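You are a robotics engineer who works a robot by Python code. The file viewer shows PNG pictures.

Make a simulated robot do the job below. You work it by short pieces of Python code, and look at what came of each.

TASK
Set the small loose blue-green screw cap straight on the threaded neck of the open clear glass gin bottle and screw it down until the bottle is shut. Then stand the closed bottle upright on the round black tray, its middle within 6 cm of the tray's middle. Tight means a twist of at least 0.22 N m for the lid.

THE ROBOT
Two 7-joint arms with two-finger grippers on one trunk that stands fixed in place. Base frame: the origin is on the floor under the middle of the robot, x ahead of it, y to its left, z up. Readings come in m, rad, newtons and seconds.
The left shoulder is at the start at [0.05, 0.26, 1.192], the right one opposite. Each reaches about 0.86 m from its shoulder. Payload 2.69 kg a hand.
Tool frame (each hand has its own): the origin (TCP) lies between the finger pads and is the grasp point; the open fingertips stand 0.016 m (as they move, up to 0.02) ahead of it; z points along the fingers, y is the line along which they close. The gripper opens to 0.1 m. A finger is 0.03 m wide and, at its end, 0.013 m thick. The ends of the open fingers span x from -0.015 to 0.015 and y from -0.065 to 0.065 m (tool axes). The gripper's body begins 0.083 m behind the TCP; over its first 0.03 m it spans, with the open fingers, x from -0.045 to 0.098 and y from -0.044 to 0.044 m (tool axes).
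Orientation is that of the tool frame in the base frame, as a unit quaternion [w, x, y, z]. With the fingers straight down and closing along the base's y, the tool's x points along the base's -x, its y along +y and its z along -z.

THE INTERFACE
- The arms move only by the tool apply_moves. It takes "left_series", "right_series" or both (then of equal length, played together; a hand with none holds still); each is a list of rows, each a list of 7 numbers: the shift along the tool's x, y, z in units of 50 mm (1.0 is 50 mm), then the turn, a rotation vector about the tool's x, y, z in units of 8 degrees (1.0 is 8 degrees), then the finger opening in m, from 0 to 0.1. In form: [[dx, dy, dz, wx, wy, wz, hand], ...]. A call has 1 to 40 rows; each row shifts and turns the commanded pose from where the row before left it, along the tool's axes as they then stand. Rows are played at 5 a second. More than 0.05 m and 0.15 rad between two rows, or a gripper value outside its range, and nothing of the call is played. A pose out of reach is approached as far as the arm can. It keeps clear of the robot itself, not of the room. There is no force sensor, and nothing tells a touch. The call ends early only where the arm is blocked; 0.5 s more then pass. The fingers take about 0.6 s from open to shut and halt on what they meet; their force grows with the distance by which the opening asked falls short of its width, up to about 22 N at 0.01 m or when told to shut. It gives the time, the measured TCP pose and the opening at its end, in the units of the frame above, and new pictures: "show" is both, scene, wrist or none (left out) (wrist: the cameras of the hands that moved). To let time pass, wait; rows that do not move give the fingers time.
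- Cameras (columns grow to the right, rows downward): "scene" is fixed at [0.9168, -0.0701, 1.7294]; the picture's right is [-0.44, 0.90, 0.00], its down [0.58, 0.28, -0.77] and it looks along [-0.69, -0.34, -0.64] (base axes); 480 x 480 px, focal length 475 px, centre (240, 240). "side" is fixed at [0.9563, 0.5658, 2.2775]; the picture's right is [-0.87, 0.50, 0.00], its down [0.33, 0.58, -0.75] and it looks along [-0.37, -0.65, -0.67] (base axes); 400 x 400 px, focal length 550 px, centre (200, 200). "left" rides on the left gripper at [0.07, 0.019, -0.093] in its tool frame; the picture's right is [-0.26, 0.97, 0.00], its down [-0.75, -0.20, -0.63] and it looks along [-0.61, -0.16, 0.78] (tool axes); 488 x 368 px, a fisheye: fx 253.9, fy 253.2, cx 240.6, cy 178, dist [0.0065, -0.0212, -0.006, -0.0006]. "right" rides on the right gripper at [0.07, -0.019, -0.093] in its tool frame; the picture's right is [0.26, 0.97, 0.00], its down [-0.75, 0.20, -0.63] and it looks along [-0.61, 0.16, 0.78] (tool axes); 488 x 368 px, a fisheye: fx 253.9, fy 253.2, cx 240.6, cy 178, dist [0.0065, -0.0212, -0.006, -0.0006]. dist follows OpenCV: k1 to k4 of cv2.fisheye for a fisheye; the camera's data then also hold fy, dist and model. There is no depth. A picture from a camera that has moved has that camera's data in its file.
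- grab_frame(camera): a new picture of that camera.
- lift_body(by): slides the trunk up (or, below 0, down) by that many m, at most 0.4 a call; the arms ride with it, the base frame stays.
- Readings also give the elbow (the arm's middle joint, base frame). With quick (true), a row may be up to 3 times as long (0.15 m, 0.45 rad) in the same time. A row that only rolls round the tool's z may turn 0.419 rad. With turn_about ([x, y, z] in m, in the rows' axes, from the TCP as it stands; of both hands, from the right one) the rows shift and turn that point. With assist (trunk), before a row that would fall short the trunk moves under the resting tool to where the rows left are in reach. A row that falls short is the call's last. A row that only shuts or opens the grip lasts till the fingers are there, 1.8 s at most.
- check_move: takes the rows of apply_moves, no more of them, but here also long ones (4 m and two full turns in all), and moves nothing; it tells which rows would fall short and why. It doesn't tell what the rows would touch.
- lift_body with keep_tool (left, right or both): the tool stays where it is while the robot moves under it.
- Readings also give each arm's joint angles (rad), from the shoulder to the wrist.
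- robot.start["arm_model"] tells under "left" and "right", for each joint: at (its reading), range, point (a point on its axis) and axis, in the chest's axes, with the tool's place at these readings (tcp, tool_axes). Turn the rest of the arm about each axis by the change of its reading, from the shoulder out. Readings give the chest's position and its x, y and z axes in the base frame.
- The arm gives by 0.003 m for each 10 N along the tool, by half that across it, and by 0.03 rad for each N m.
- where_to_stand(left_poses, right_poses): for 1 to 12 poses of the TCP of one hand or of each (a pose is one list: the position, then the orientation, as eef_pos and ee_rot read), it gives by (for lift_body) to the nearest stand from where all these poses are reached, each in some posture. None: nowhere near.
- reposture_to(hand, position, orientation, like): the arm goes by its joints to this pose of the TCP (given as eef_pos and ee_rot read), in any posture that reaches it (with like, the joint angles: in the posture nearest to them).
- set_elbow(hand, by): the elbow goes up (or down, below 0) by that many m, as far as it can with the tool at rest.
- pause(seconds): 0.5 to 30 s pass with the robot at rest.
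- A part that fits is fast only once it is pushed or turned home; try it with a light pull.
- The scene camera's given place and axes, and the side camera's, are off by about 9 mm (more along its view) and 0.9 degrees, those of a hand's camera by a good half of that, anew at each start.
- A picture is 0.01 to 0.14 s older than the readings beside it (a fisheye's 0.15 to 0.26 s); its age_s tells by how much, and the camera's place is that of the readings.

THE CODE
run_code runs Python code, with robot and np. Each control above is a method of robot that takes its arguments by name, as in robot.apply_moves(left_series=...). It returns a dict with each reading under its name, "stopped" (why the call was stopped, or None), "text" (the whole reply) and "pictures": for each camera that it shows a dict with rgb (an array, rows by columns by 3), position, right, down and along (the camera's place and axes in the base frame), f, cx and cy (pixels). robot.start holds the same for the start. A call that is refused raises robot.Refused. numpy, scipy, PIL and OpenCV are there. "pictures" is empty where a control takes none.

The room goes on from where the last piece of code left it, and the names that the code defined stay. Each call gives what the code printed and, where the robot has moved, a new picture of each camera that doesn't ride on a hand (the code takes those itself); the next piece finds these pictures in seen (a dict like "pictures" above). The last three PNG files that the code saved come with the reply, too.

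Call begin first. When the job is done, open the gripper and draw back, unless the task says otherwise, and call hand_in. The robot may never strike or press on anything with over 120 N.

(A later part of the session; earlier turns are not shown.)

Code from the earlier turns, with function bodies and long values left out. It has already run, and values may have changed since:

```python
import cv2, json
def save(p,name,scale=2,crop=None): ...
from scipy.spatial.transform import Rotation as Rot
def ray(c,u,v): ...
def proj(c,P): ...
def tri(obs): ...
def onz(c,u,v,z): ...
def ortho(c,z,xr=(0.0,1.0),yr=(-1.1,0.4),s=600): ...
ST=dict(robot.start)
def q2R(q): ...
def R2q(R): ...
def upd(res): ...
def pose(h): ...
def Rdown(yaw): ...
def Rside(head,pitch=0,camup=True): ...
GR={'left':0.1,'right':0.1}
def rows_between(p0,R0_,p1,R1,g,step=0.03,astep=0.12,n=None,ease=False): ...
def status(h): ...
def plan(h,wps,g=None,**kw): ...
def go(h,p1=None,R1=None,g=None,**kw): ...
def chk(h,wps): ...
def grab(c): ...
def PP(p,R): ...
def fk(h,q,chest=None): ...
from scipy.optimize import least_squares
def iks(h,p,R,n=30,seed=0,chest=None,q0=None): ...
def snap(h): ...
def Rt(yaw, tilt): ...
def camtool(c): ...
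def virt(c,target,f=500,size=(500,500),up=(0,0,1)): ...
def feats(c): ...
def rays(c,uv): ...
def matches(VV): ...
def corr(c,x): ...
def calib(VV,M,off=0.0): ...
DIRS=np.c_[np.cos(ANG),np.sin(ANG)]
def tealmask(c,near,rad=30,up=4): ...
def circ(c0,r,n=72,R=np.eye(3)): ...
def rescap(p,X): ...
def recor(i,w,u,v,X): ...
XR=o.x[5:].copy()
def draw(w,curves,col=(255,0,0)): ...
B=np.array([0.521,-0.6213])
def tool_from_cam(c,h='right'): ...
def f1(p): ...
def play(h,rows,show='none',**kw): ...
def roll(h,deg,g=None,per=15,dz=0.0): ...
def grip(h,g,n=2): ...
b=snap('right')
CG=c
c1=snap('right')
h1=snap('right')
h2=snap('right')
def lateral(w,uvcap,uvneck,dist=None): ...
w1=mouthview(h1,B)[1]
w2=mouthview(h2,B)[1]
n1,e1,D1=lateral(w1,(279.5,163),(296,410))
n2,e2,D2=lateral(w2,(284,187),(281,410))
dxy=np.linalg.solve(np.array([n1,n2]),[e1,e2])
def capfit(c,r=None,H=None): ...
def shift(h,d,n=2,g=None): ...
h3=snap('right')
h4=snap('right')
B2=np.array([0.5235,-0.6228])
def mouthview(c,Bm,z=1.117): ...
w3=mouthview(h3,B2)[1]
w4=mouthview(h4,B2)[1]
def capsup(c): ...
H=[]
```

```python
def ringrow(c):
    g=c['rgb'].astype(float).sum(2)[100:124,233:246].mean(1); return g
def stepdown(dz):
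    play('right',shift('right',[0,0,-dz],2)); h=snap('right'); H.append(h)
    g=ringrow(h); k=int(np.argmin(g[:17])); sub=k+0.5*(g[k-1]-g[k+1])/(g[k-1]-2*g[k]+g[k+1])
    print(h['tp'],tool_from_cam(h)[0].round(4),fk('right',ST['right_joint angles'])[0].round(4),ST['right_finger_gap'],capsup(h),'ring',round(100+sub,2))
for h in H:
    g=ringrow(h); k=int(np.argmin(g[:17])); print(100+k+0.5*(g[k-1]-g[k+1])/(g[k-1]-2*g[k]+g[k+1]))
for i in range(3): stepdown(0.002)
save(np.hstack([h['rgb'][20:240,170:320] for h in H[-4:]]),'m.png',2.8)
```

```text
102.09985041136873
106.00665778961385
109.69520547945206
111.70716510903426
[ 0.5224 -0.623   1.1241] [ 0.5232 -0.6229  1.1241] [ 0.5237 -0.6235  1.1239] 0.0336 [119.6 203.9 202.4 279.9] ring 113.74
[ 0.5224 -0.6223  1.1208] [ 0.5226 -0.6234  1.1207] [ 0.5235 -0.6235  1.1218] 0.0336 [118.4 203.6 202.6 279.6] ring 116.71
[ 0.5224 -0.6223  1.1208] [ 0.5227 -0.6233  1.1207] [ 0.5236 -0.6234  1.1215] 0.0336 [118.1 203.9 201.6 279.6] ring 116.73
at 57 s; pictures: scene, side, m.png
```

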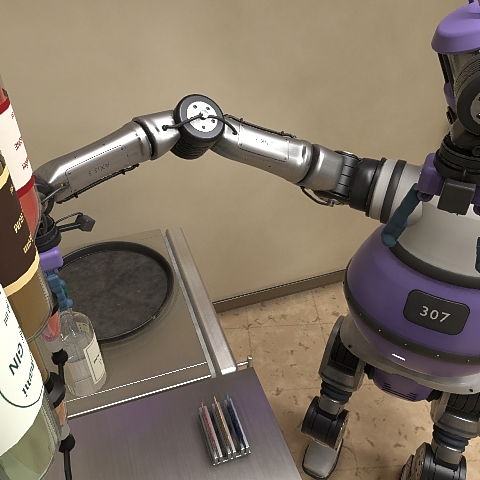

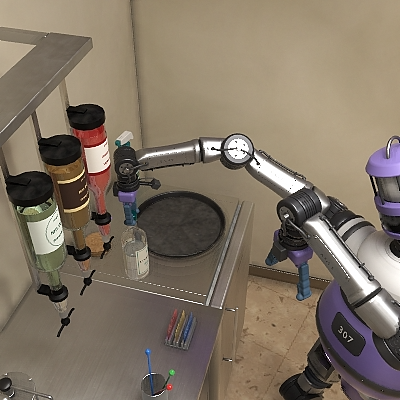

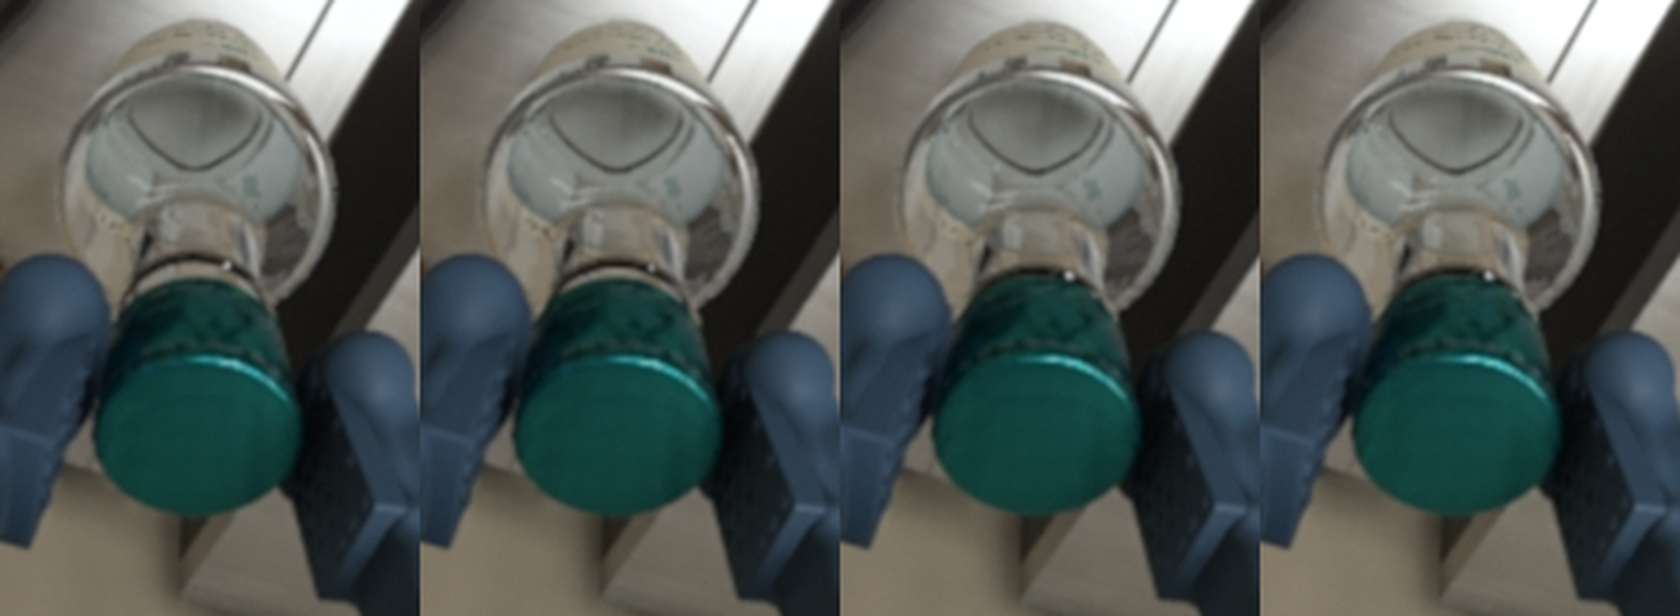

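```python
T=[];SD=[]
def turn(deg,dz):
    play('right',roll('right',deg,per=10,dz=dz)); h=snap('right'); T.append(h); s=grab('side'); s2=grab('scene'); SD.append((s,s2))
    print(h['tp'],tool_from_cam(h)[0].round(4),ST['right_finger_gap'],'q7',ST['right_joint angles'][6],'z',pose('right')[1][:,2].round(3))
def strip(n):
    a=np.hstack([cv2.resize(h['rgb'][10:240,160:330],(340,460),interpolation=cv2.INTER_CUBIC) for h in T[-n:]])
    b=np.hstack([cv2.resize(s2['rgb'][275:400,35:120],(340,500),interpolation=cv2.INTER_CUBIC) for s,s2 in SD[-n:]])
    save(np.vstack([a,b]),'m.png',1)
T.append(H[-1]);SD.append((seen['side'],seen['scene']))
turn(45,0.0003); turn(45,0.0003); turn(45,0.0003); strip(4)
```

```text
[ 0.5225 -0.6221  1.1203] [ 0.5234 -0.6224  1.1221] 0.0336 q7 -2.112 z [-0.002  0.001 -1.   ]
[ 0.5229 -0.6228  1.1205] [ 0.5233 -0.6232  1.1201] 0.0336 q7 -1.356 z [ 0.  0. -1.]
[ 0.523  -0.6232  1.12  ] [ 0.5228 -0.6229  1.1198] 0.0336 q7 -0.595 z [-0.004 -0.002 -1.   ]
at 62 s; pictures: scene, side, m.png
```

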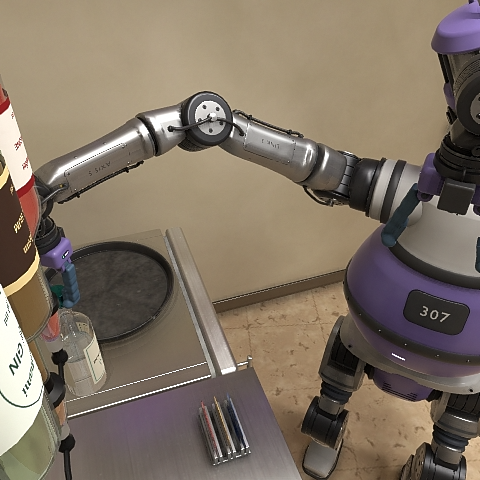

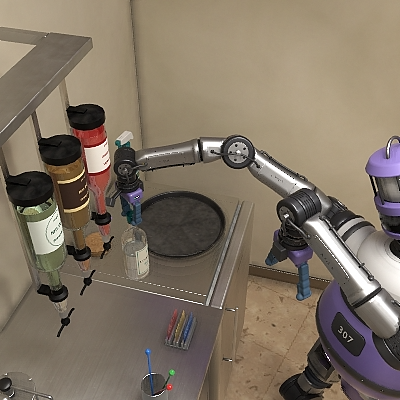

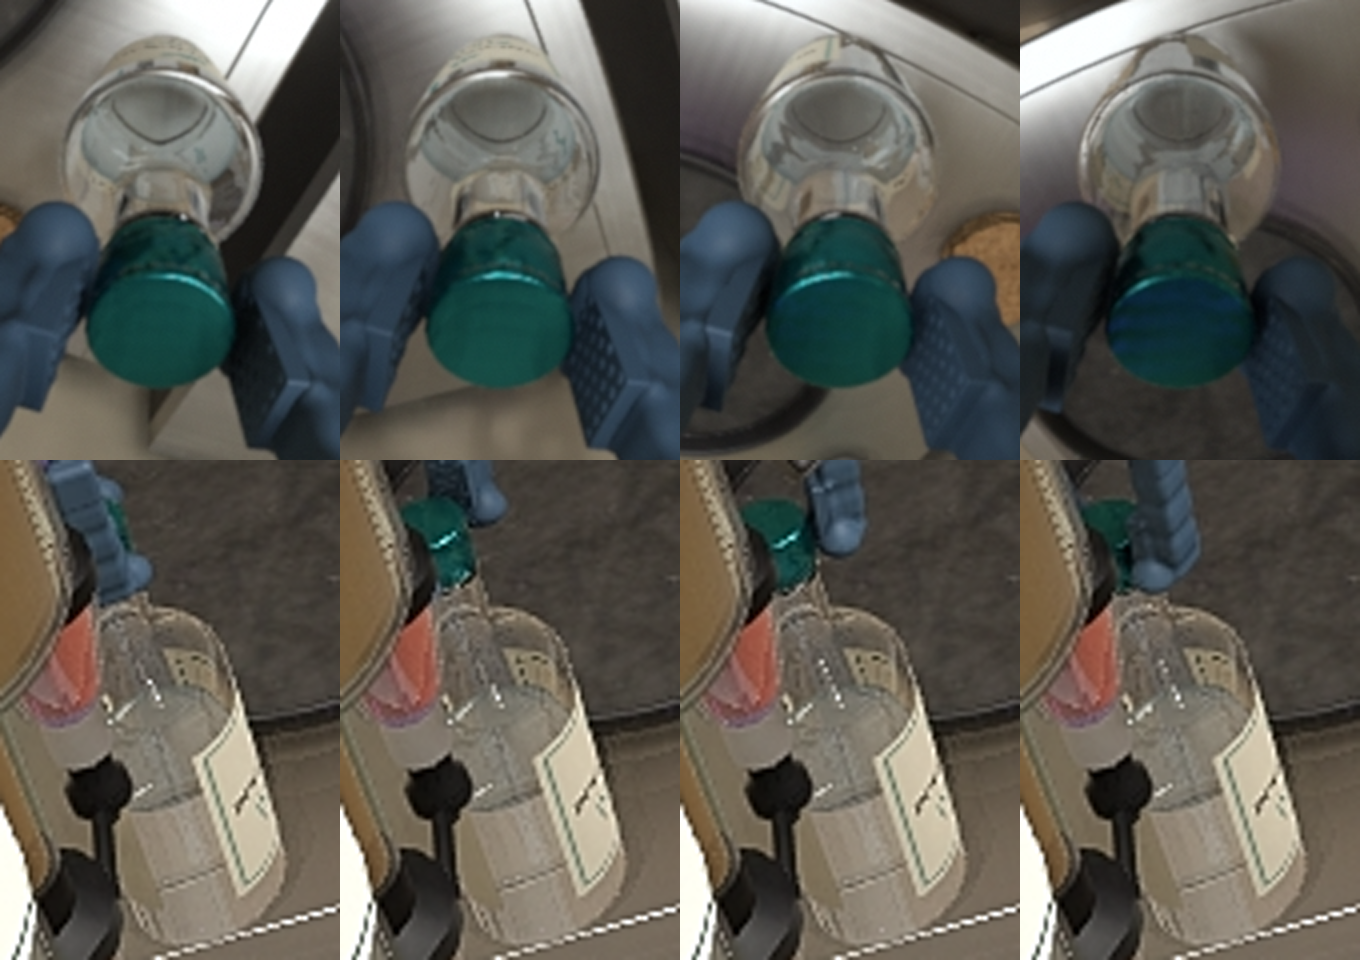

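```python
turn(45,0.0003); turn(45,0.0003); turn(35,0.0002); turn(30,0.0002); strip(4)
```

```text
[ 0.5222 -0.622   1.1196] [ 0.5223 -0.6231  1.1197] 0.0336 q7 0.194 z [-0.004 -0.005 -1.   ]
[ 0.5226 -0.6222  1.1204] [ 0.5227 -0.6237  1.1192] 0.0336 q7 0.958 z [-0.002  0.001 -1.   ]
[ 0.5224 -0.6226  1.1199] [ 0.5232 -0.6232  1.119 ] 0.0336 q7 1.557 z [-0.005 -0.003 -1.   ]
[ 0.5229 -0.6217  1.1199] [ 0.5226 -0.6203  1.1177] 0.0336 q7 2.108 z [-0.001 -0.003 -1.   ]
at 69 s; pictures: scene, side, m.png
```

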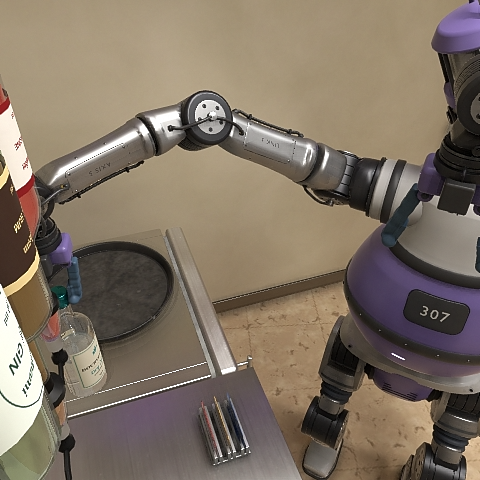

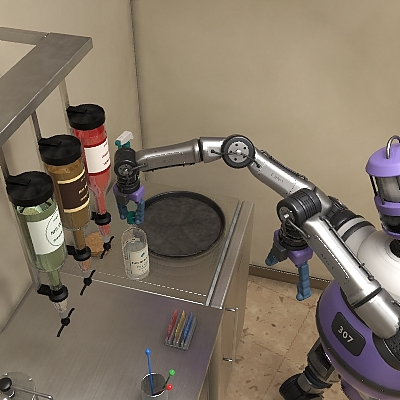

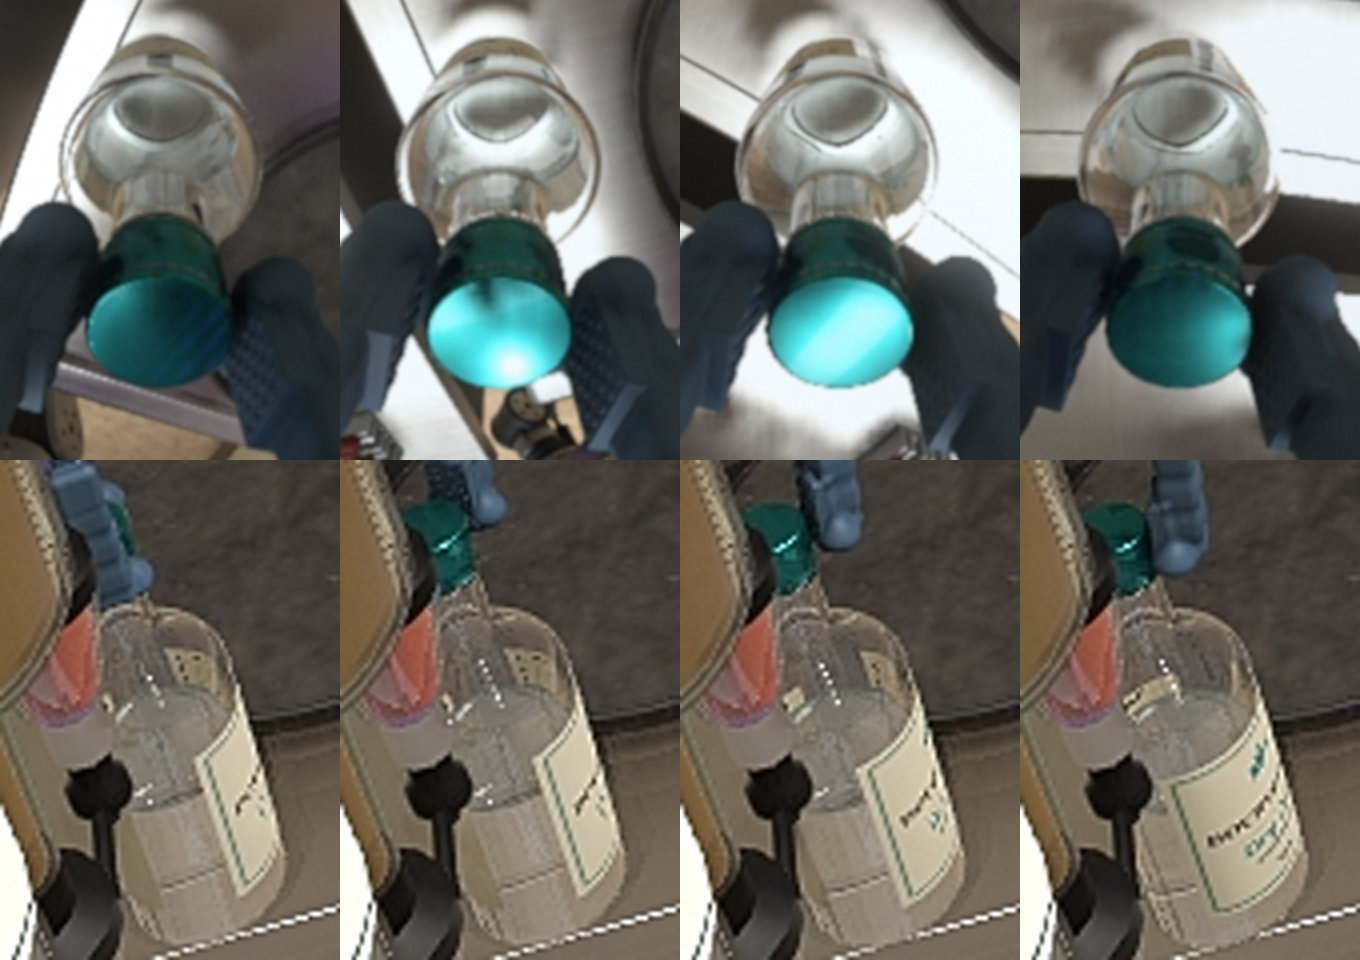

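```python
grip('right',0.06,2)
play('right',shift('right',[0,0,0.05],5)); status('right')
u1=snap('right')
play('right',roll('right',-140,per=18)); status('right')
u2=snap('right')
play('right',roll('right',-135,per=18)); status('right')
go('right',[0.43,-0.55,1.18],Rdown(-50))
u3=snap('right')
save(np.hstack([virt(corr(u,XR),[0.523,-0.6225,1.10],f=900,size=(450,600))['rgb'] for u in (u1,u2,u3)]),'m.png',1)
```

```text
right t=70.0 p [ 0.5224 -0.6227  1.1177] x [-0.821 -0.571  0.004] z [-0.003 -0.003 -1.   ] gap 0.0595 q [-0.782, 2.403, 0.08, 0.838, -0.572, 1.431, 2.108] elb [0.2399, -0.4808, 1.3518] chest [-0.0015, -0.0004, 1.1909] stopped None
right t=71.4 p [ 0.5235 -0.6239  1.1686] x [-0.819 -0.574  0.002] z [-0.002 -0.001 -1.   ] gap 0.0595 q [-0.775, 2.443, 0.091, 0.703, -0.55, 1.566, 2.068] elb [0.2431, -0.4712, 1.3593] chest [-0.0014, -0.0004, 1.1909] stopped None
right t=74.0 p [ 0.5223 -0.6217  1.1673] x [ 0.996 -0.084 -0.002] z [-0.002  0.    -1.   ] gap 0.0595 q [-0.803, 2.34, 0.401, 0.714, -0.838, 1.632, -0.291] elb [0.2326, -0.4884, 1.3407] chest [-0.0007, 0.0001, 1.1903] stopped None
right t=76.7 p [ 0.5235 -0.6227  1.1689] x [-0.644  0.765  0.005] z [-0.005  0.003 -1.   ] gap 0.0595 q [-0.867, 2.283, 0.644, 0.696, -1.028, 1.696, -2.608] elb [0.2334, -0.501, 1.3246] chest [-0.0007, -0.0001, 1.1916] stopped None
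right t=77.9 p [ 0.43   -0.5498  1.1774] x [-0.644  0.765 -0.008] z [ 0.006 -0.005 -1.   ] gap 0.0595 q [-0.344, 1.986, 0.513, 1.452, -1.203, 1.74, -2.182] elb [0.1118, -0.5584, 1.3173] chest [-0.0005, -0.0001, 1.1916] stopped None
at 78 s; pictures: scene, side, m.png
```

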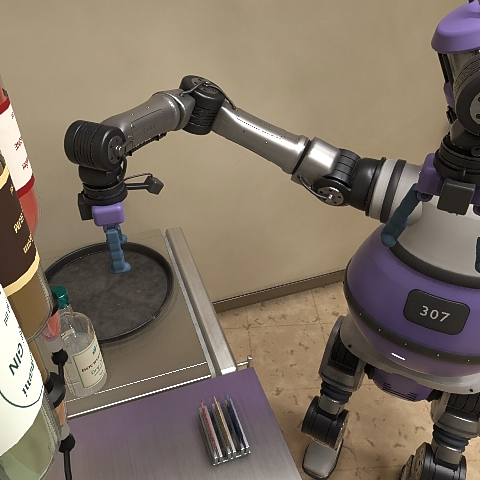

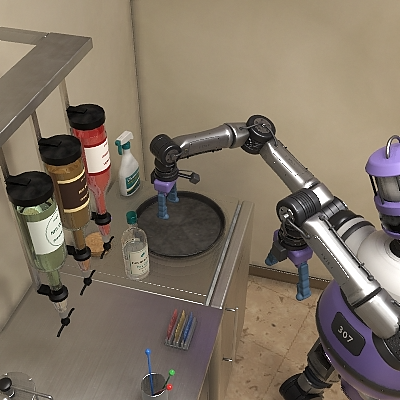

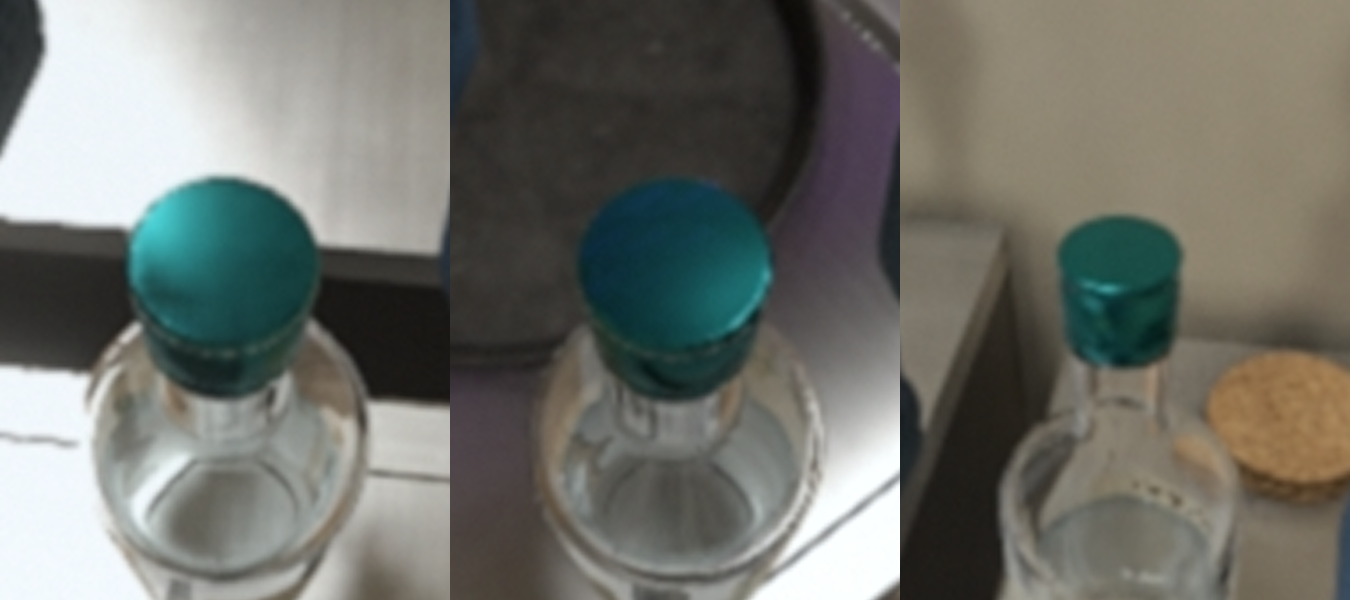

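```python
for nm,p,R in [('pre',[0.43,-0.56,1.0],Rside(-30,10)),('grasp',[0.523,-0.6225,0.985],Rside(-30,10)),('hold',[0.46,-0.05,1.02],Rside(45,10)),('tray',[0.297,-0.75,0.99],Rside(-55,10))]:
    print(nm)
    for s in iks('right',np.array(p),R,n=14)[:7]: print('  ',s)
print('left')
for s in iks('left',np.array([0.46,-0.05,1.155]),Rdown(0),n=14)[:7]: print('  ',s)
status('left');status('right')
```

```text
pre
   (array([-0.33,  0.41,  0.55,  2.22,  0.04, -0.74, -2.65]), array([-0.03, -0.4 ,  0.9 ]), 0.3)
   (array([ 0.14,  1.79, -0.89,  2.22, -0.44, -1.15, -0.86]), array([ 0.05, -0.59,  1.25]), 0.3)
   (array([-0.7 ,  0.95,  0.46,  2.22, -0.31, -0.83, -1.76]), array([-0.06, -0.53,  1.04]), 0.3)
   (array([ 0.34,  1.77, -1.05,  2.22, -0.44, -1.13, -0.91]), array([ 0.04, -0.59,  1.24]), 0.3)
   (array([-0.54,  0.73,  0.47,  2.22, -0.19, -0.77, -2.1 ]), array([-0.06, -0.49,  0.98]), 0.3)
   (array([-0.18,  1.88, -0.64,  2.22, -0.43, -1.2 , -0.74]), array([ 0.08, -0.58,  1.28]), 0.3)
   (array([-0.48,  0.63,  0.49,  2.22, -0.12, -0.75, -2.27]), array([-0.05, -0.46,  0.95]), 0.3)
grasp
   (array([ 0.14,  1.52, -0.62,  1.81, -0.37, -0.83, -1.11]), array([ 0.07, -0.59,  1.16]), 0.7)
   (array([-0.23,  0.99,  0.18,  1.81, -0.21, -0.67, -1.9 ]), array([ 0.03, -0.54,  1.01]), 0.7)
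   (array([-0.21,  1.44, -0.21,  1.81, -0.36, -0.8 , -1.22]), array([ 0.06, -0.59,  1.14]), 0.7)
   (array([ 0.64,  1.53, -1.14,  1.81, -0.37, -0.84, -1.08]), array([ 0.07, -0.59,  1.17]), 0.7)
   (array([-0.21,  0.92,  0.22,  1.81, -0.17, -0.65, -2.  ]), array([ 0.03, -0.53,  1.  ]), 0.7)
   (array([ 0.48,  1.53, -0.98,  1.81, -0.37, -0.84, -1.08]), array([ 0.07, -0.59,  1.17]), 0.7)
   (array([-0.19,  0.89,  0.24,  1.81, -0.15, -0.65, -2.06]), array([ 0.03, -0.52,  0.99]), 0.7)
hold
   (array([ 0.12,  0.33, -0.44,  2.28, -2.58,  0.81, -0.09]), array([ 0.11, -0.36,  0.88]), 0.23)
   (array([ 1.57,  0.81, -2.08,  2.28,  2.63,  0.75,  1.94]), array([ 0.29, -0.49,  1.18]), 0.23)
   (array([ 0.62,  0.8 , -1.04,  2.28,  0.07, -0.59, -2.27]), array([ 0.2 , -0.49,  1.  ]), 0.23)
   (array([ 0.79,  0.85, -1.23,  2.28, -0.07, -0.59, -2.04]), array([ 0.22, -0.5 ,  1.03]), 0.23)
   (array([ 0.85,  0.87, -1.3 ,  2.28, -0.12, -0.59, -1.95]), array([ 0.22, -0.5 ,  1.05]), 0.23)
   (array([ 1.71,  0.74, -2.24,  2.28, -0.56, -0.82, -1.05]), array([ 0.3 , -0.47,  1.21]), 0.23)
   (array([ 0.71,  0.83, -1.14,  2.28, -0.01, -0.59, -2.14]), array([ 0.21, -0.49,  1.02]), 0.23)
tray
   (array([ 0.24,  1.99, -1.29,  1.99, -0.36, -1.15, -0.45]), array([ 0.03, -0.57,  1.31]), 0.52)
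   (array([ 0.23,  1.99, -1.28,  1.99, -0.36, -1.15, -0.45]), array([ 0.03, -0.57,  1.31]), 0.52)
   (array([ 0.35,  1.98, -1.36,  1.99, -0.37, -1.13, -0.5 ]), array([ 0.01, -0.57,  1.3 ]), 0.52)
   (array([-0.58,  0.51,  0.89,  1.99, -0.08, -0.68, -2.3 ]), array([-0.09, -0.44,  0.95]), 0.52)
   (array([ 1.08,  0.07,  1.84,  1.99,  0.34, -1.18,  1.66]), array([ 0.34, -0.3 ,  1.03]), 0.48)
   (array([-0.36,  2.12, -0.97,  1.99, -0.28, -1.25, -0.13]), array([ 0.12, -0.55,  1.34]), 0.44)
   (array([-0.86,  0.71,  0.85,  1.99, -0.25, -0.73, -1.83]), array([-0.12, -0.49,  1.02]), 0.29)
left
   (array([ 2.05,  0.02, -1.7 ,  1.3 , -1.07,  1.59, -1.89]), array([0.34, 0.25, 1.34]), 0.41)
   (array([ 2.21, -0.01, -1.92,  1.3 , -0.85,  1.46, -1.99]), array([0.32, 0.24, 1.38]), 0.39)
   (array([ 1.81,  0.02, -1.37,  1.3 ,  1.76, -1.83,  1.34]), array([0.37, 0.25, 1.27]), 0.18)
   (array([ 1.75, -0.  , -1.28,  1.3 , -1.47,  1.9 , -1.8 ]), array([0.37, 0.24, 1.26]), 0.11)
   (array([ 1.65, -0.04, -1.14,  1.3 ,  1.53, -2.01,  1.35]), array([0.38, 0.23, 1.23]), 0.0)
   (array([ 1.65, -0.04, -1.14,  1.3 , -1.61,  2.01, -1.79]), array([0.38, 0.23, 1.23]), 0.0)
   (array([ 1.65, -0.04, -1.14,  1.3 ,  1.53, -2.01,  1.35]), array([0.38, 0.23, 1.23]), 0.0)
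left t=78.4 p [ 0.3729 -0.0482  1.3304] x [-1.    -0.002 -0.   ] z [ 0.  0. -1.] gap 0.1001 q [2.208, -0.026, -1.297, 1.173, 2.114, -2.0, 1.414] elb [0.314, 0.2308, 1.3929] chest [-0.0006, -0.0001, 1.1916] stopped None
right t=78.4 p [ 0.4301 -0.55    1.1773] x [-0.642  0.767 -0.004] z [ 0.    -0.004 -1.   ] gap 0.0595 q [-0.347, 1.99, 0.513, 1.447, -1.197, 1.742, -2.185] elb [0.1129, -0.5581, 1.3214] chest [-0.0006, -0.0001, 1.1916] stopped None
at 78 s; pictures: none, as the robot has not moved
```

```python
go('right',[0.30,-0.58,1.12],Rdown(-100))
q0=np.array(ST['right_joint angles'])
P1=np.array([0.33,-0.66,1.10]);R1_=Rside(-35,10)
sol=iks('right',P1,R1_,n=6,q0=[0.2,1.7,-0.9,2.2,-0.44,-1.1,-0.86])
for s in sol: print(s)
q1=sol[0][0]
for s in np.linspace(0,1,9):
    p,R,pts=fk('right',q0+(q1-q0)*s); print(p.round(3),R[:,2].round(2),pts[3].round(2),pts[5].round(2))
```

```text
right t=80.8 p [ 0.298  -0.5807  1.1225] x [0.173 0.985 0.   ] z [ 0.  0. -1.] gap 0.0595 q [0.763, 1.97, -0.616, 1.829, -1.246, 1.672, -1.379] elb [-0.0187, -0.5689, 1.2877] chest [-0.0007, -0.0001, 1.1913] stopped None
(array([ 0.55,  2.3 , -1.32,  2.27, -0.55, -0.82, -0.53]), array([-0.05, -0.52,  1.37]), 0.25)
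(array([ 0.55,  2.3 , -1.32,  2.27, -0.54, -0.82, -0.54]), array([-0.05, -0.52,  1.37]), 0.25)
(array([ 0.69,  2.28, -1.38,  2.27, -0.5 , -0.77, -0.65]), array([-0.07, -0.52,  1.35]), 0.25)
(array([ 0.53,  2.3 , -1.31,  2.27, -0.55, -0.83, -0.52]), array([-0.05, -0.52,  1.37]), 0.25)
(array([ 0.52,  2.3 , -1.31,  2.27, -0.55, -0.83, -0.51]), array([-0.05, -0.52,  1.37]), 0.25)
(array([ 0.47,  2.31, -1.29,  2.27, -0.56, -0.85, -0.47]), array([-0.04, -0.52,  1.38]), 0.25)
[ 0.298 -0.582  1.121] [ 0.  0. -1.] [-0.02 -0.57  1.29] [ 0.3  -0.58  1.33]
[ 0.332 -0.561  1.095] [ 0.18  0.08 -0.98] [-0.03 -0.56  1.3 ] [ 0.29 -0.58  1.3 ]
[ 0.361 -0.544  1.078] [ 0.37  0.15 -0.92] [-0.03 -0.56  1.31] [ 0.29 -0.57  1.27]
[ 0.385 -0.535  1.07 ] [ 0.54  0.18 -0.82] [-0.04 -0.55  1.32] [ 0.27 -0.57  1.24]
[ 0.401 -0.538  1.068] [ 0.7   0.15 -0.7 ] [-0.04 -0.55  1.33] [ 0.26 -0.57  1.21]
[ 0.406 -0.554  1.071] [ 0.82  0.04 -0.57] [-0.04 -0.54  1.34] [ 0.24 -0.56  1.19]
[ 0.398 -0.583  1.078] [ 0.89 -0.12 -0.43] [-0.05 -0.53  1.35] [ 0.22 -0.56  1.17]
[ 0.373 -0.62   1.088] [ 0.89 -0.33 -0.3 ] [-0.05 -0.53  1.36] [ 0.19 -0.55  1.15]
[ 0.33  -0.658  1.1  ] [ 0.81 -0.56 -0.17] [-0.05 -0.52  1.37] [ 0.16 -0.54  1.14]
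at 81 s; pictures: scene, side
```

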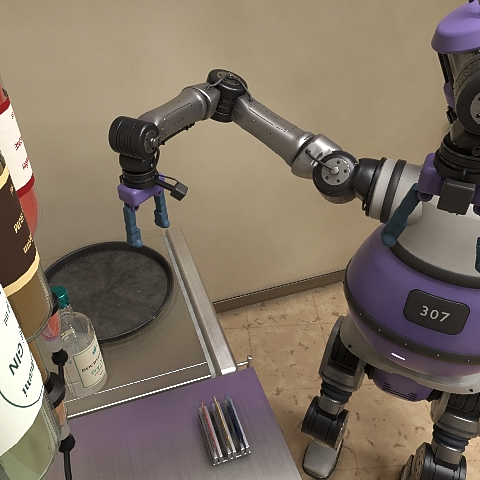

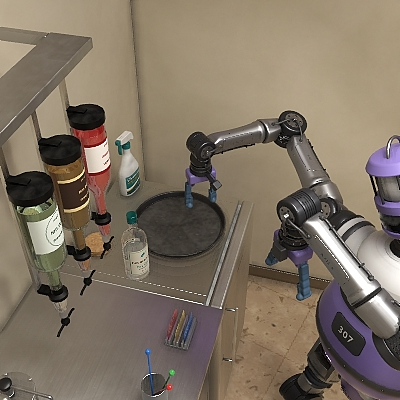

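```python
P1=np.array([0.29,-0.70,1.08]);R1_=Rside(-50,10)
sol=iks('right',P1,R1_,n=3,q0=[0.5,1.9,-1.2,2.2,-0.44,-1.0,-0.7]); print(sol[0])
r_=upd(robot.reposture_to(hand='right',position=list(map(float,P1)),orientation=R2q(R1_),like=list(map(float,sol[0][0])))); print(r_['text'])
chk('right',[([0.41,-0.565,1.02],Rside(-28,10)),([0.523,-0.6225,0.99],Rside(-28,10))])
```

```text
(array([ 0.53,  2.26, -1.36,  2.25, -0.33, -1.01, -0.62]), array([-0.05, -0.53,  1.36]), 0.26)
time: 84.7
left_eef_pos: [0.3726, -0.0484, 1.3306]
left_ee_rot: [0.0, -0.001, 1.0, 0.0]
left_finger_gap: 0.1001
left_joint angles: [2.21, -0.03, -1.293, 1.166, 2.114, -2.005, 1.41]
left_elbow: [0.3104, 0.2309, 1.3921]
right_eef_pos: [0.2894, -0.7001, 1.0794]
right_ee_rot: [0.269, 0.696, -0.325, 0.581]
right_finger_gap: 0.0595
right_joint angles: [0.534, 2.265, -1.367, 2.253, -0.333, -0.997, -0.614]
right_elbow: [-0.0457, -0.5274, 1.3609]
trunk travel left (down, up): [-0.249, 0.074]
chest position: [0.0014, -0.0001, 1.189]
chest axes: [[1.0, 0.0, 0.0001], [0.0, 1.0, 0.0001], [-0.0001, -0.0001, 1.0]]
every row is in reach
at 85 s; pictures: scene, side
```

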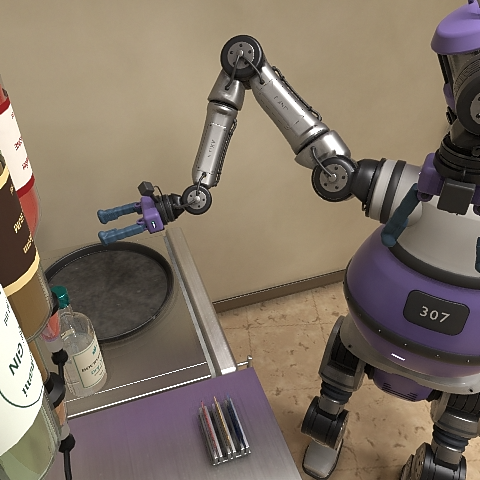

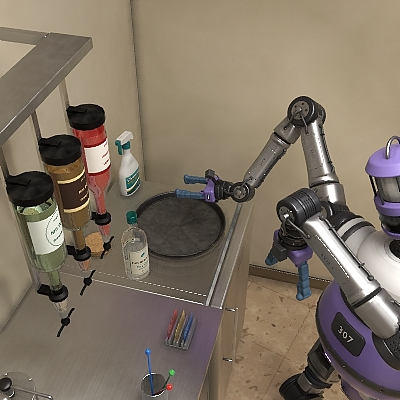

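```python
BP=np.array([0.5228,-0.6225,0.985]); RG=Rside(-28,10); hd=np.array([np.cos(np.radians(-28)),np.sin(np.radians(-28)),0])
go('right',BP-0.115*hd+[0,0,0.005],RG,g=0.1,step=0.02)
g1=snap('right')
cur=[circ([*BP[:2],z],0.04,36) for z in (0.85,0.985)]
save(draw(corr(g1,XR),cur),'r.png',2)
```

```text
right t=87.4 p [ 0.4195 -0.5685  0.9906] x [ 0.148 -0.075  0.986] z [ 0.868 -0.467 -0.166] gap 0.0994 q [0.468, 1.787, -1.229, 2.203, -0.532, -1.086, -0.853] elb [0.0342, -0.5861, 1.2403] chest [0.0015, -0.0, 1.189] stopped None
at 88 s; pictures: scene, side, r.png
```

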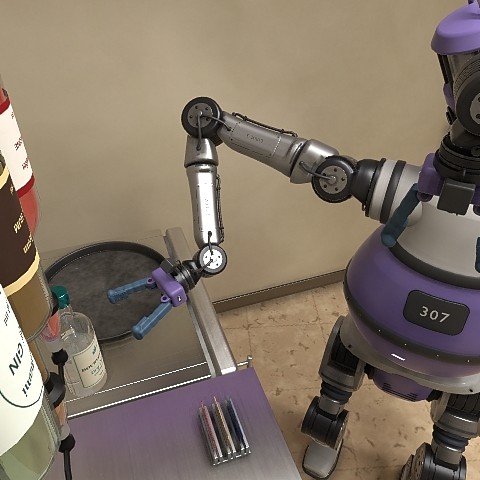

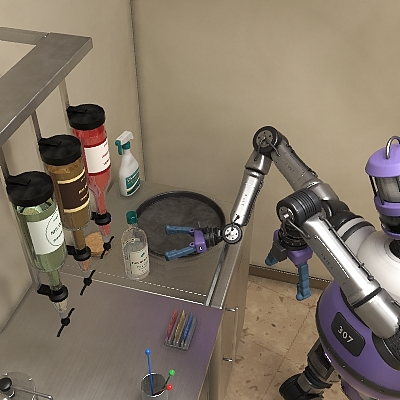

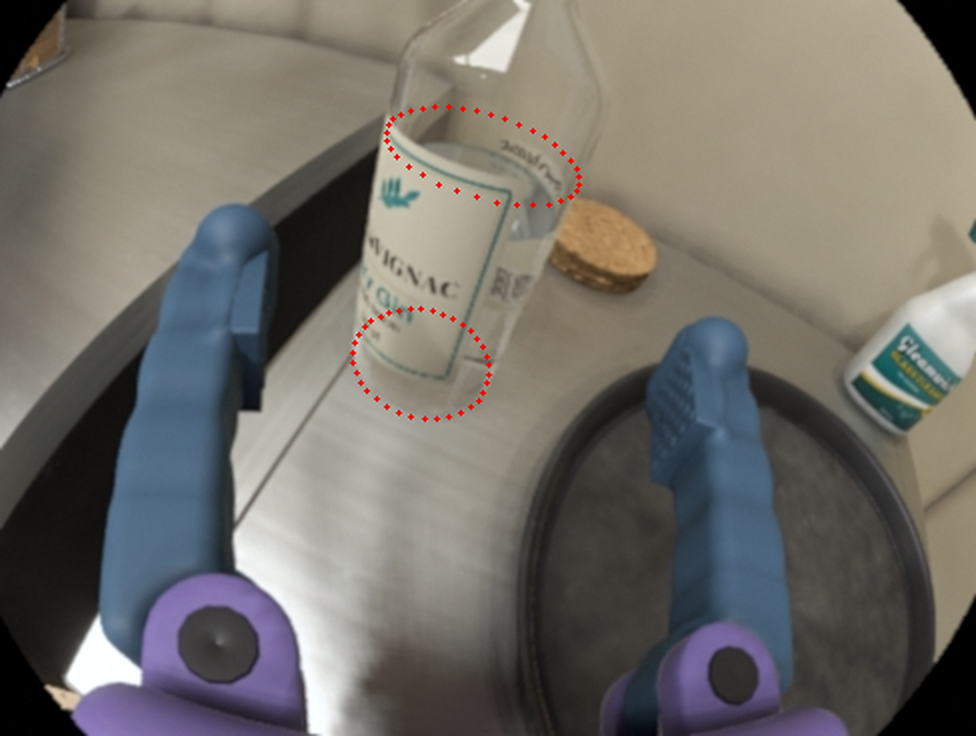

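```python
go('right',BP-0.05*hd,RG,step=0.015)
go('right',BP+0.001*hd,RG,step=0.01)
g2=snap('right')
grip('right',0.088,1); grip('right',0.078,1); grip('right',0.0,2)
g3=snap('right')
save(np.hstack([g2['rgb'],g3['rgb']]),'m.png',1.7)
```

```text
right t=89.3 p [ 0.4809 -0.599   0.9837] x [ 0.154 -0.083  0.985] z [ 0.872 -0.457 -0.175] gap 0.0994 q [0.506, 1.651, -1.126, 1.974, -0.459, -0.911, -0.948] elb [0.0529, -0.5908, 1.2015] chest [0.0014, -0.0, 1.189] stopped None
right t=90.7 p [ 0.5239 -0.6253  0.9834] x [ 0.151 -0.081  0.985] z [ 0.872 -0.459 -0.172] gap 0.0994 q [0.548, 1.55, -1.061, 1.801, -0.408, -0.785, -1.042] elb [0.071, -0.5864, 1.1768] chest [0.0016, -0.0001, 1.189] stopped None
right t=91.7 p [ 0.5242 -0.6231  0.9856] x [ 0.16  -0.08   0.984] z [ 0.866 -0.468 -0.179] gap 0.0882 q [0.552, 1.546, -1.058, 1.806, -0.386, -0.796, -1.068] elb [0.0715, -0.5879, 1.1715] chest [0.0016, 0.0003, 1.189] stopped None
right t=92.3 p [ 0.5241 -0.6235  0.9859] x [ 0.16  -0.081  0.984] z [ 0.866 -0.466 -0.179] gap 0.0864 q [0.552, 1.548, -1.058, 1.806, -0.387, -0.794, -1.065] elb [0.0711, -0.5892, 1.1712] chest [0.0015, 0.0003, 1.189] stopped None
right t=92.9 p [ 0.5249 -0.6231  0.9845] x [ 0.155 -0.081  0.985] z [ 0.868 -0.465 -0.175] gap 0.0864 q [0.55, 1.548, -1.059, 1.805, -0.396, -0.796, -1.054] elb [0.0711, -0.5892, 1.1712] chest [0.0015, 0.0004, 1.1891] stopped None
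at 93 s; pictures: scene, side, m.png
```

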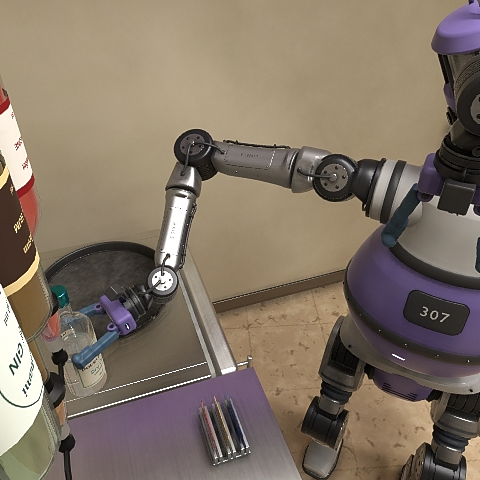

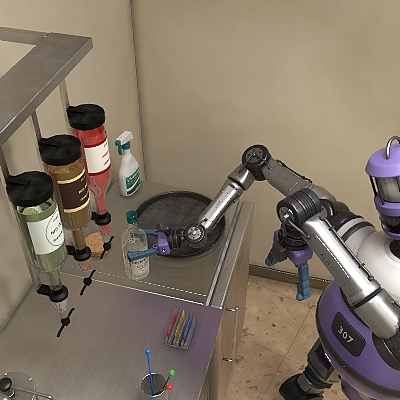

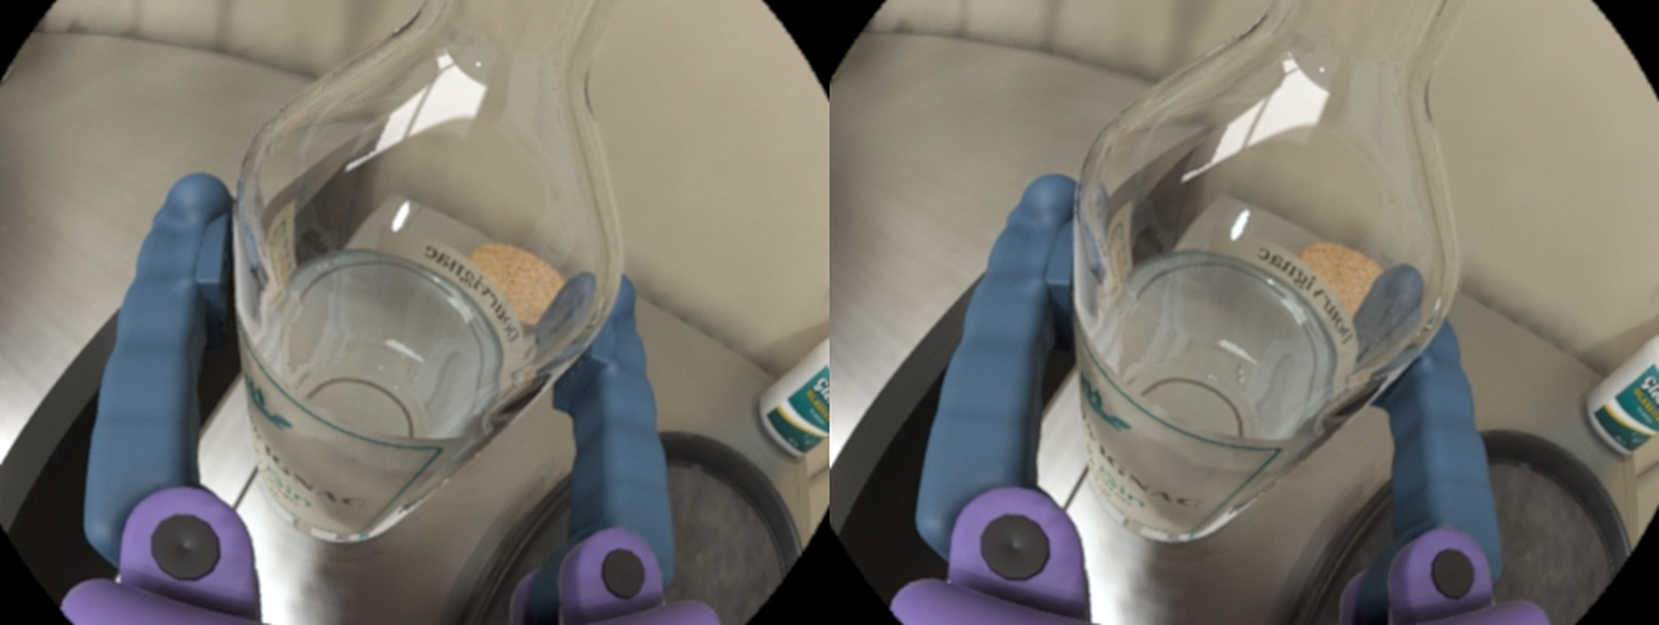

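```python
GP0=pose('right')
play('right',shift('right',[0,0,0.018],4)); status('right')
g4=snap('right')
upd(robot.pause(seconds=5)); g5=snap('right'); status('right')
def labelshift(a,b,box=(165,225,275,300)):
    x0,y0,x1,y1=box
    A=cv2.cvtColor(a['rgb'],cv2.COLOR_RGB2GRAY);Bq=cv2.cvtColor(b['rgb'],cv2.COLOR_RGB2GRAY)
    A=cv2.resize(A,None,fx=4,fy=4,interpolation=cv2.INTER_CUBIC).astype(np.float32);Bq=cv2.resize(Bq,None,fx=4,fy=4,interpolation=cv2.INTER_CUBIC).astype(np.float32)
    A=A-cv2.GaussianBlur(A,(0,0),12);Bq=Bq-cv2.GaussianBlur(Bq,(0,0),12)
    m=25; r=cv2.matchTemplate(Bq[(y0-m)*4:(y1+m)*4,(x0-m)*4:(x1+m)*4],A[y0*4:y1*4,x0*4:x1*4],cv2.TM_CCOEFF_NORMED)
    _,v,_,loc=cv2.minMaxLoc(r); return (loc[0]/4-m,loc[1]/4-m,round(v,2))
BOX=(235,252,272,280)
print(labelshift(g3,g4,BOX),labelshift(g4,g5,BOX))
save(np.hstack([g4['rgb'],g5['rgb']]),'m.png',1.7)
```

```text
right t=95.4 p [ 0.523  -0.6254  1.0042] x [ 0.157 -0.08   0.984] z [ 0.867 -0.466 -0.176] gap 0.0864 q [0.564, 1.585, -1.038, 1.838, -0.342, -0.785, -1.096] elb [0.0681, -0.5918, 1.1835] chest [0.0008, -0.0008, 1.1905] stopped None
right t=101.4 p [ 0.5231 -0.6256  1.0041] x [ 0.157 -0.08   0.984] z [ 0.867 -0.466 -0.176] gap 0.0864 q [0.564, 1.585, -1.038, 1.838, -0.342, -0.785, -1.096] elb [0.0681, -0.5918, 1.1835] chest [0.0009, -0.0008, 1.1905] stopped None
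(0.0, 0.0, 0.97) (0.0, 0.0, 0.99)
at 101 s; pictures: scene, side, m.png
```

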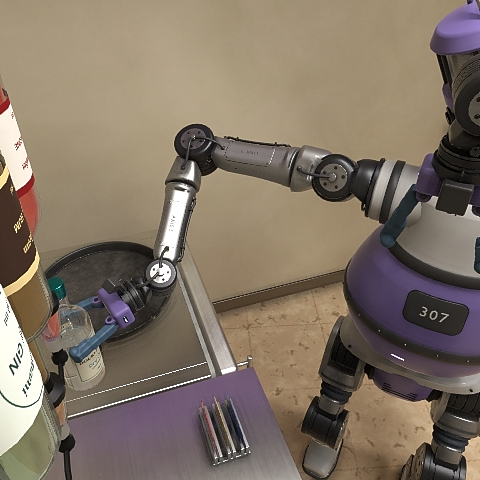

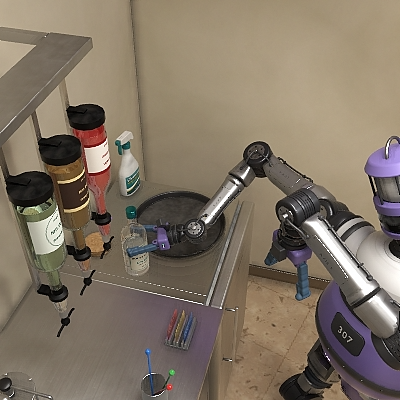

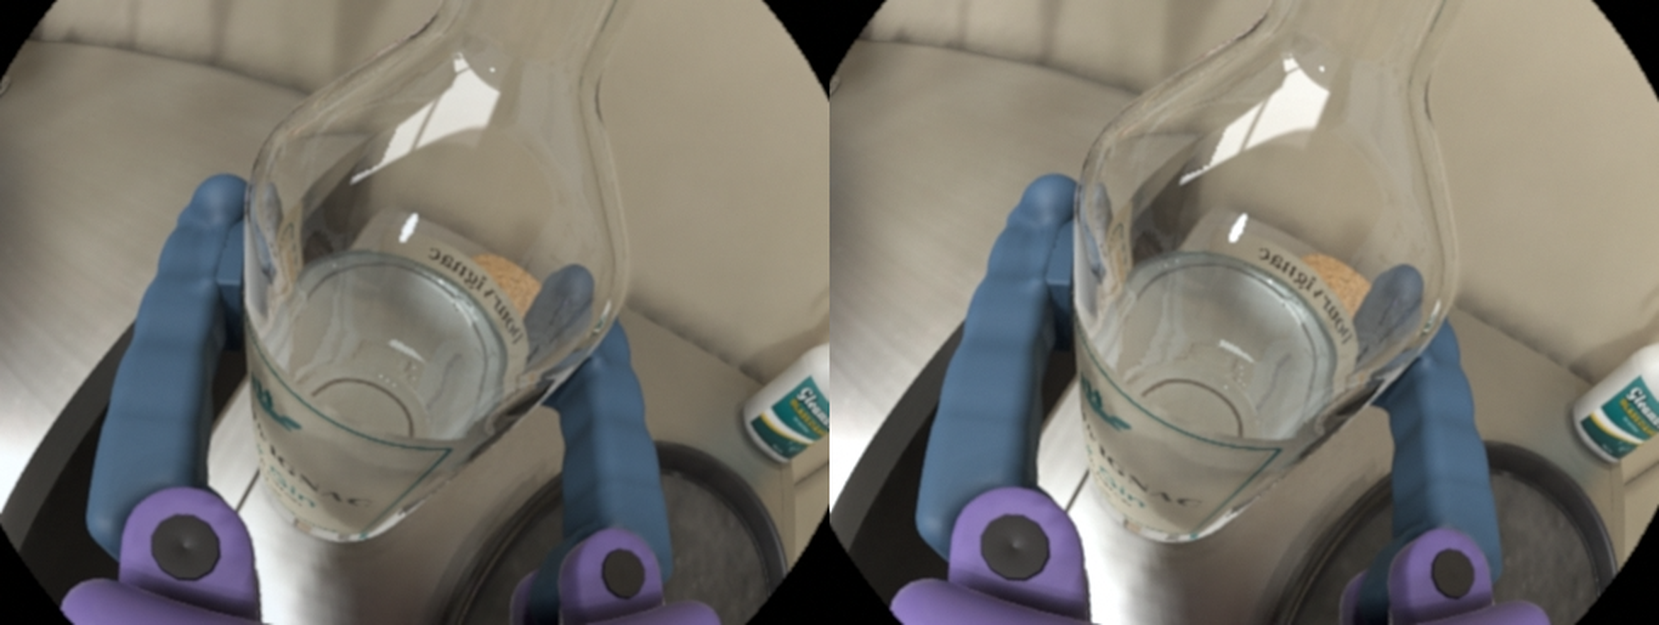

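```python
chk('left',[([0.44,0.10,1.27],Rdown(0))])
WP=[([0.50,-0.60,1.07],Rside(-24,10)),([0.46,-0.54,1.115],Rside(-14,10)),([0.44,-0.42,1.125],Rside(12,10)),([0.44,-0.27,1.125],Rside(40,10)),([0.45,-0.13,1.09],Rside(50,10)),([0.46,-0.05,1.03],Rside(52,10))]
chk('right',WP)
go('left',[0.44,0.10,1.27],Rdown(0))
```

```text
every row is in reach
every row is in reach
left t=103.7 p [0.4367 0.0992 1.2722] x [-1.    -0.002 -0.   ] z [ 0.  0. -1.] gap 0.1001 q [2.238, 0.407, -1.616, 1.482, 2.173, -1.831, 1.143] elb [0.2954, 0.375, 1.3789] chest [0.0003, -0.0005, 1.1906] stopped None
at 104 s; pictures: scene, side
```

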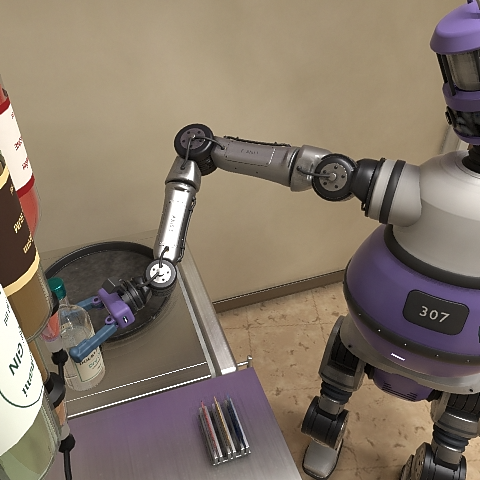

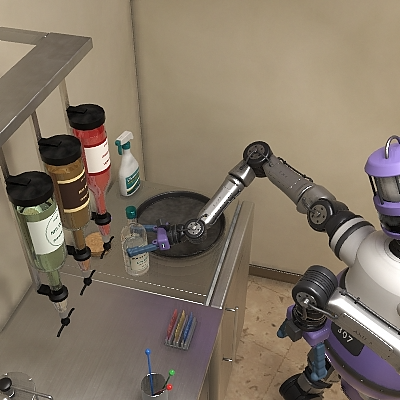

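```python
play('right',plan('right',WP[:3],step=0.014,astep=0.05)); status('right')
g6=snap('right'); print(labelshift(g5,g6,BOX)); save(g6,'r.png',1.5)
```

```text
right t=108.8 p [ 0.44   -0.4174  1.1233] x [0.173 0.041 0.984] z [ 0.962  0.208 -0.177] gap 0.0864 q [0.894, 1.995, -1.185, 2.381, -0.653, -0.281, -0.855] elb [-0.0363, -0.5665, 1.2698] chest [0.0002, -0.0004, 1.1906] stopped None
(7.5, 0.0, 0.61)
at 109 s; pictures: scene, side, r.png
```

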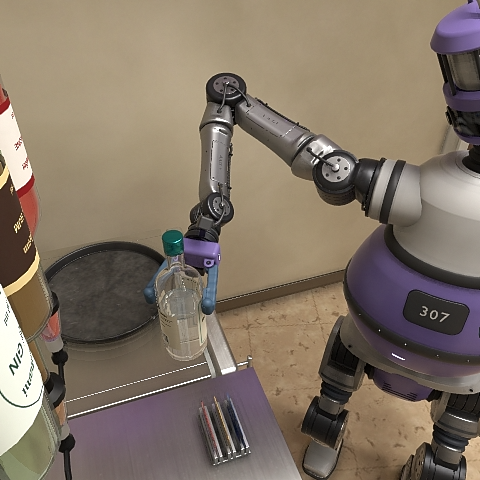

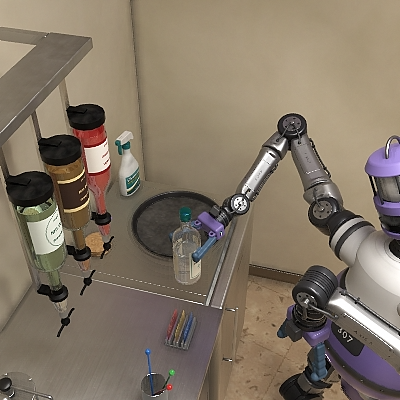

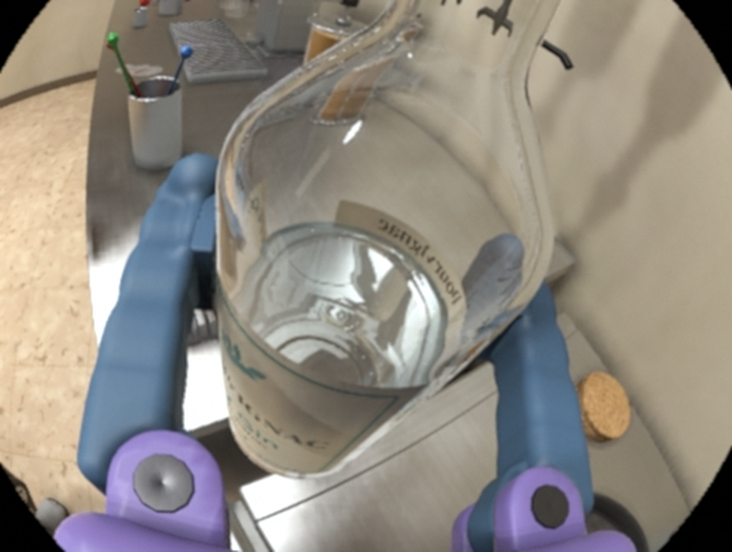

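```python
BOX=(150,275,225,308)
print(labelshift(g5,g6,BOX))
q=np.array(ST['right_joint angles'])
prev=WP[2]
for w in WP[3:]:
    for s in (0.33,0.67,1):
        p=np.array(prev[0])*(1-s)+np.array(w[0])*s; R=prev[1]@Rot.from_rotvec(Rot.from_matrix(prev[1].T@w[1]).as_rotvec()*s).as_matrix()
        so=iks('right',p,R,n=1,q0=q); q=so[0][0]; print(p.round(3),so[0])
    prev=w
```

```text
(0.0, 0.75, 0.44)
[ 0.44  -0.37   1.125] (array([ 0.95,  1.93, -1.19,  2.4 , -0.71, -0.18, -0.85]), array([-0.02, -0.58,  1.25]), 0.12)
[ 0.44  -0.32   1.125] (array([ 0.96,  1.83, -1.16,  2.4 , -0.73, -0.09, -0.86]), array([-0.  , -0.58,  1.24]), 0.11)
[ 0.44  -0.27   1.125] (array([ 0.84,  1.72, -1.  ,  2.39, -0.73, -0.01, -0.89]), array([ 0.03, -0.59,  1.22]), 0.12)
[ 0.443 -0.224  1.113] (array([ 0.97,  1.56, -1.14,  2.41,  0.48, -0.12, -2.17]), array([ 0.07, -0.59,  1.18]), 0.1)
[ 0.447 -0.176  1.102] (array([ 0.97,  1.39, -1.15,  2.41,  0.45, -0.23, -2.19]), array([ 0.12, -0.58,  1.15]), 0.11)
[ 0.45 -0.13  1.09] (array([ 0.98,  1.22, -1.19,  2.38,  0.42, -0.31, -2.23]), array([ 0.16, -0.56,  1.12]), 0.13)
[ 0.453 -0.104  1.07 ] (array([ 0.91,  1.11, -1.17,  2.35,  0.32, -0.37, -2.22]), array([ 0.18, -0.55,  1.1 ]), 0.16)
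[ 0.457 -0.076  1.05 ] (array([ 0.86,  1.  , -1.18,  2.31,  0.25, -0.41, -2.22]), array([ 0.2 , -0.53,  1.07]), 0.21)
[ 0.46 -0.05  1.03] (array([ 0.82,  0.89, -1.19,  2.25,  0.18, -0.43, -2.23]), array([ 0.22, -0.51,  1.04]), 0.26)
at 109 s; pictures: none, as the robot has not moved
```

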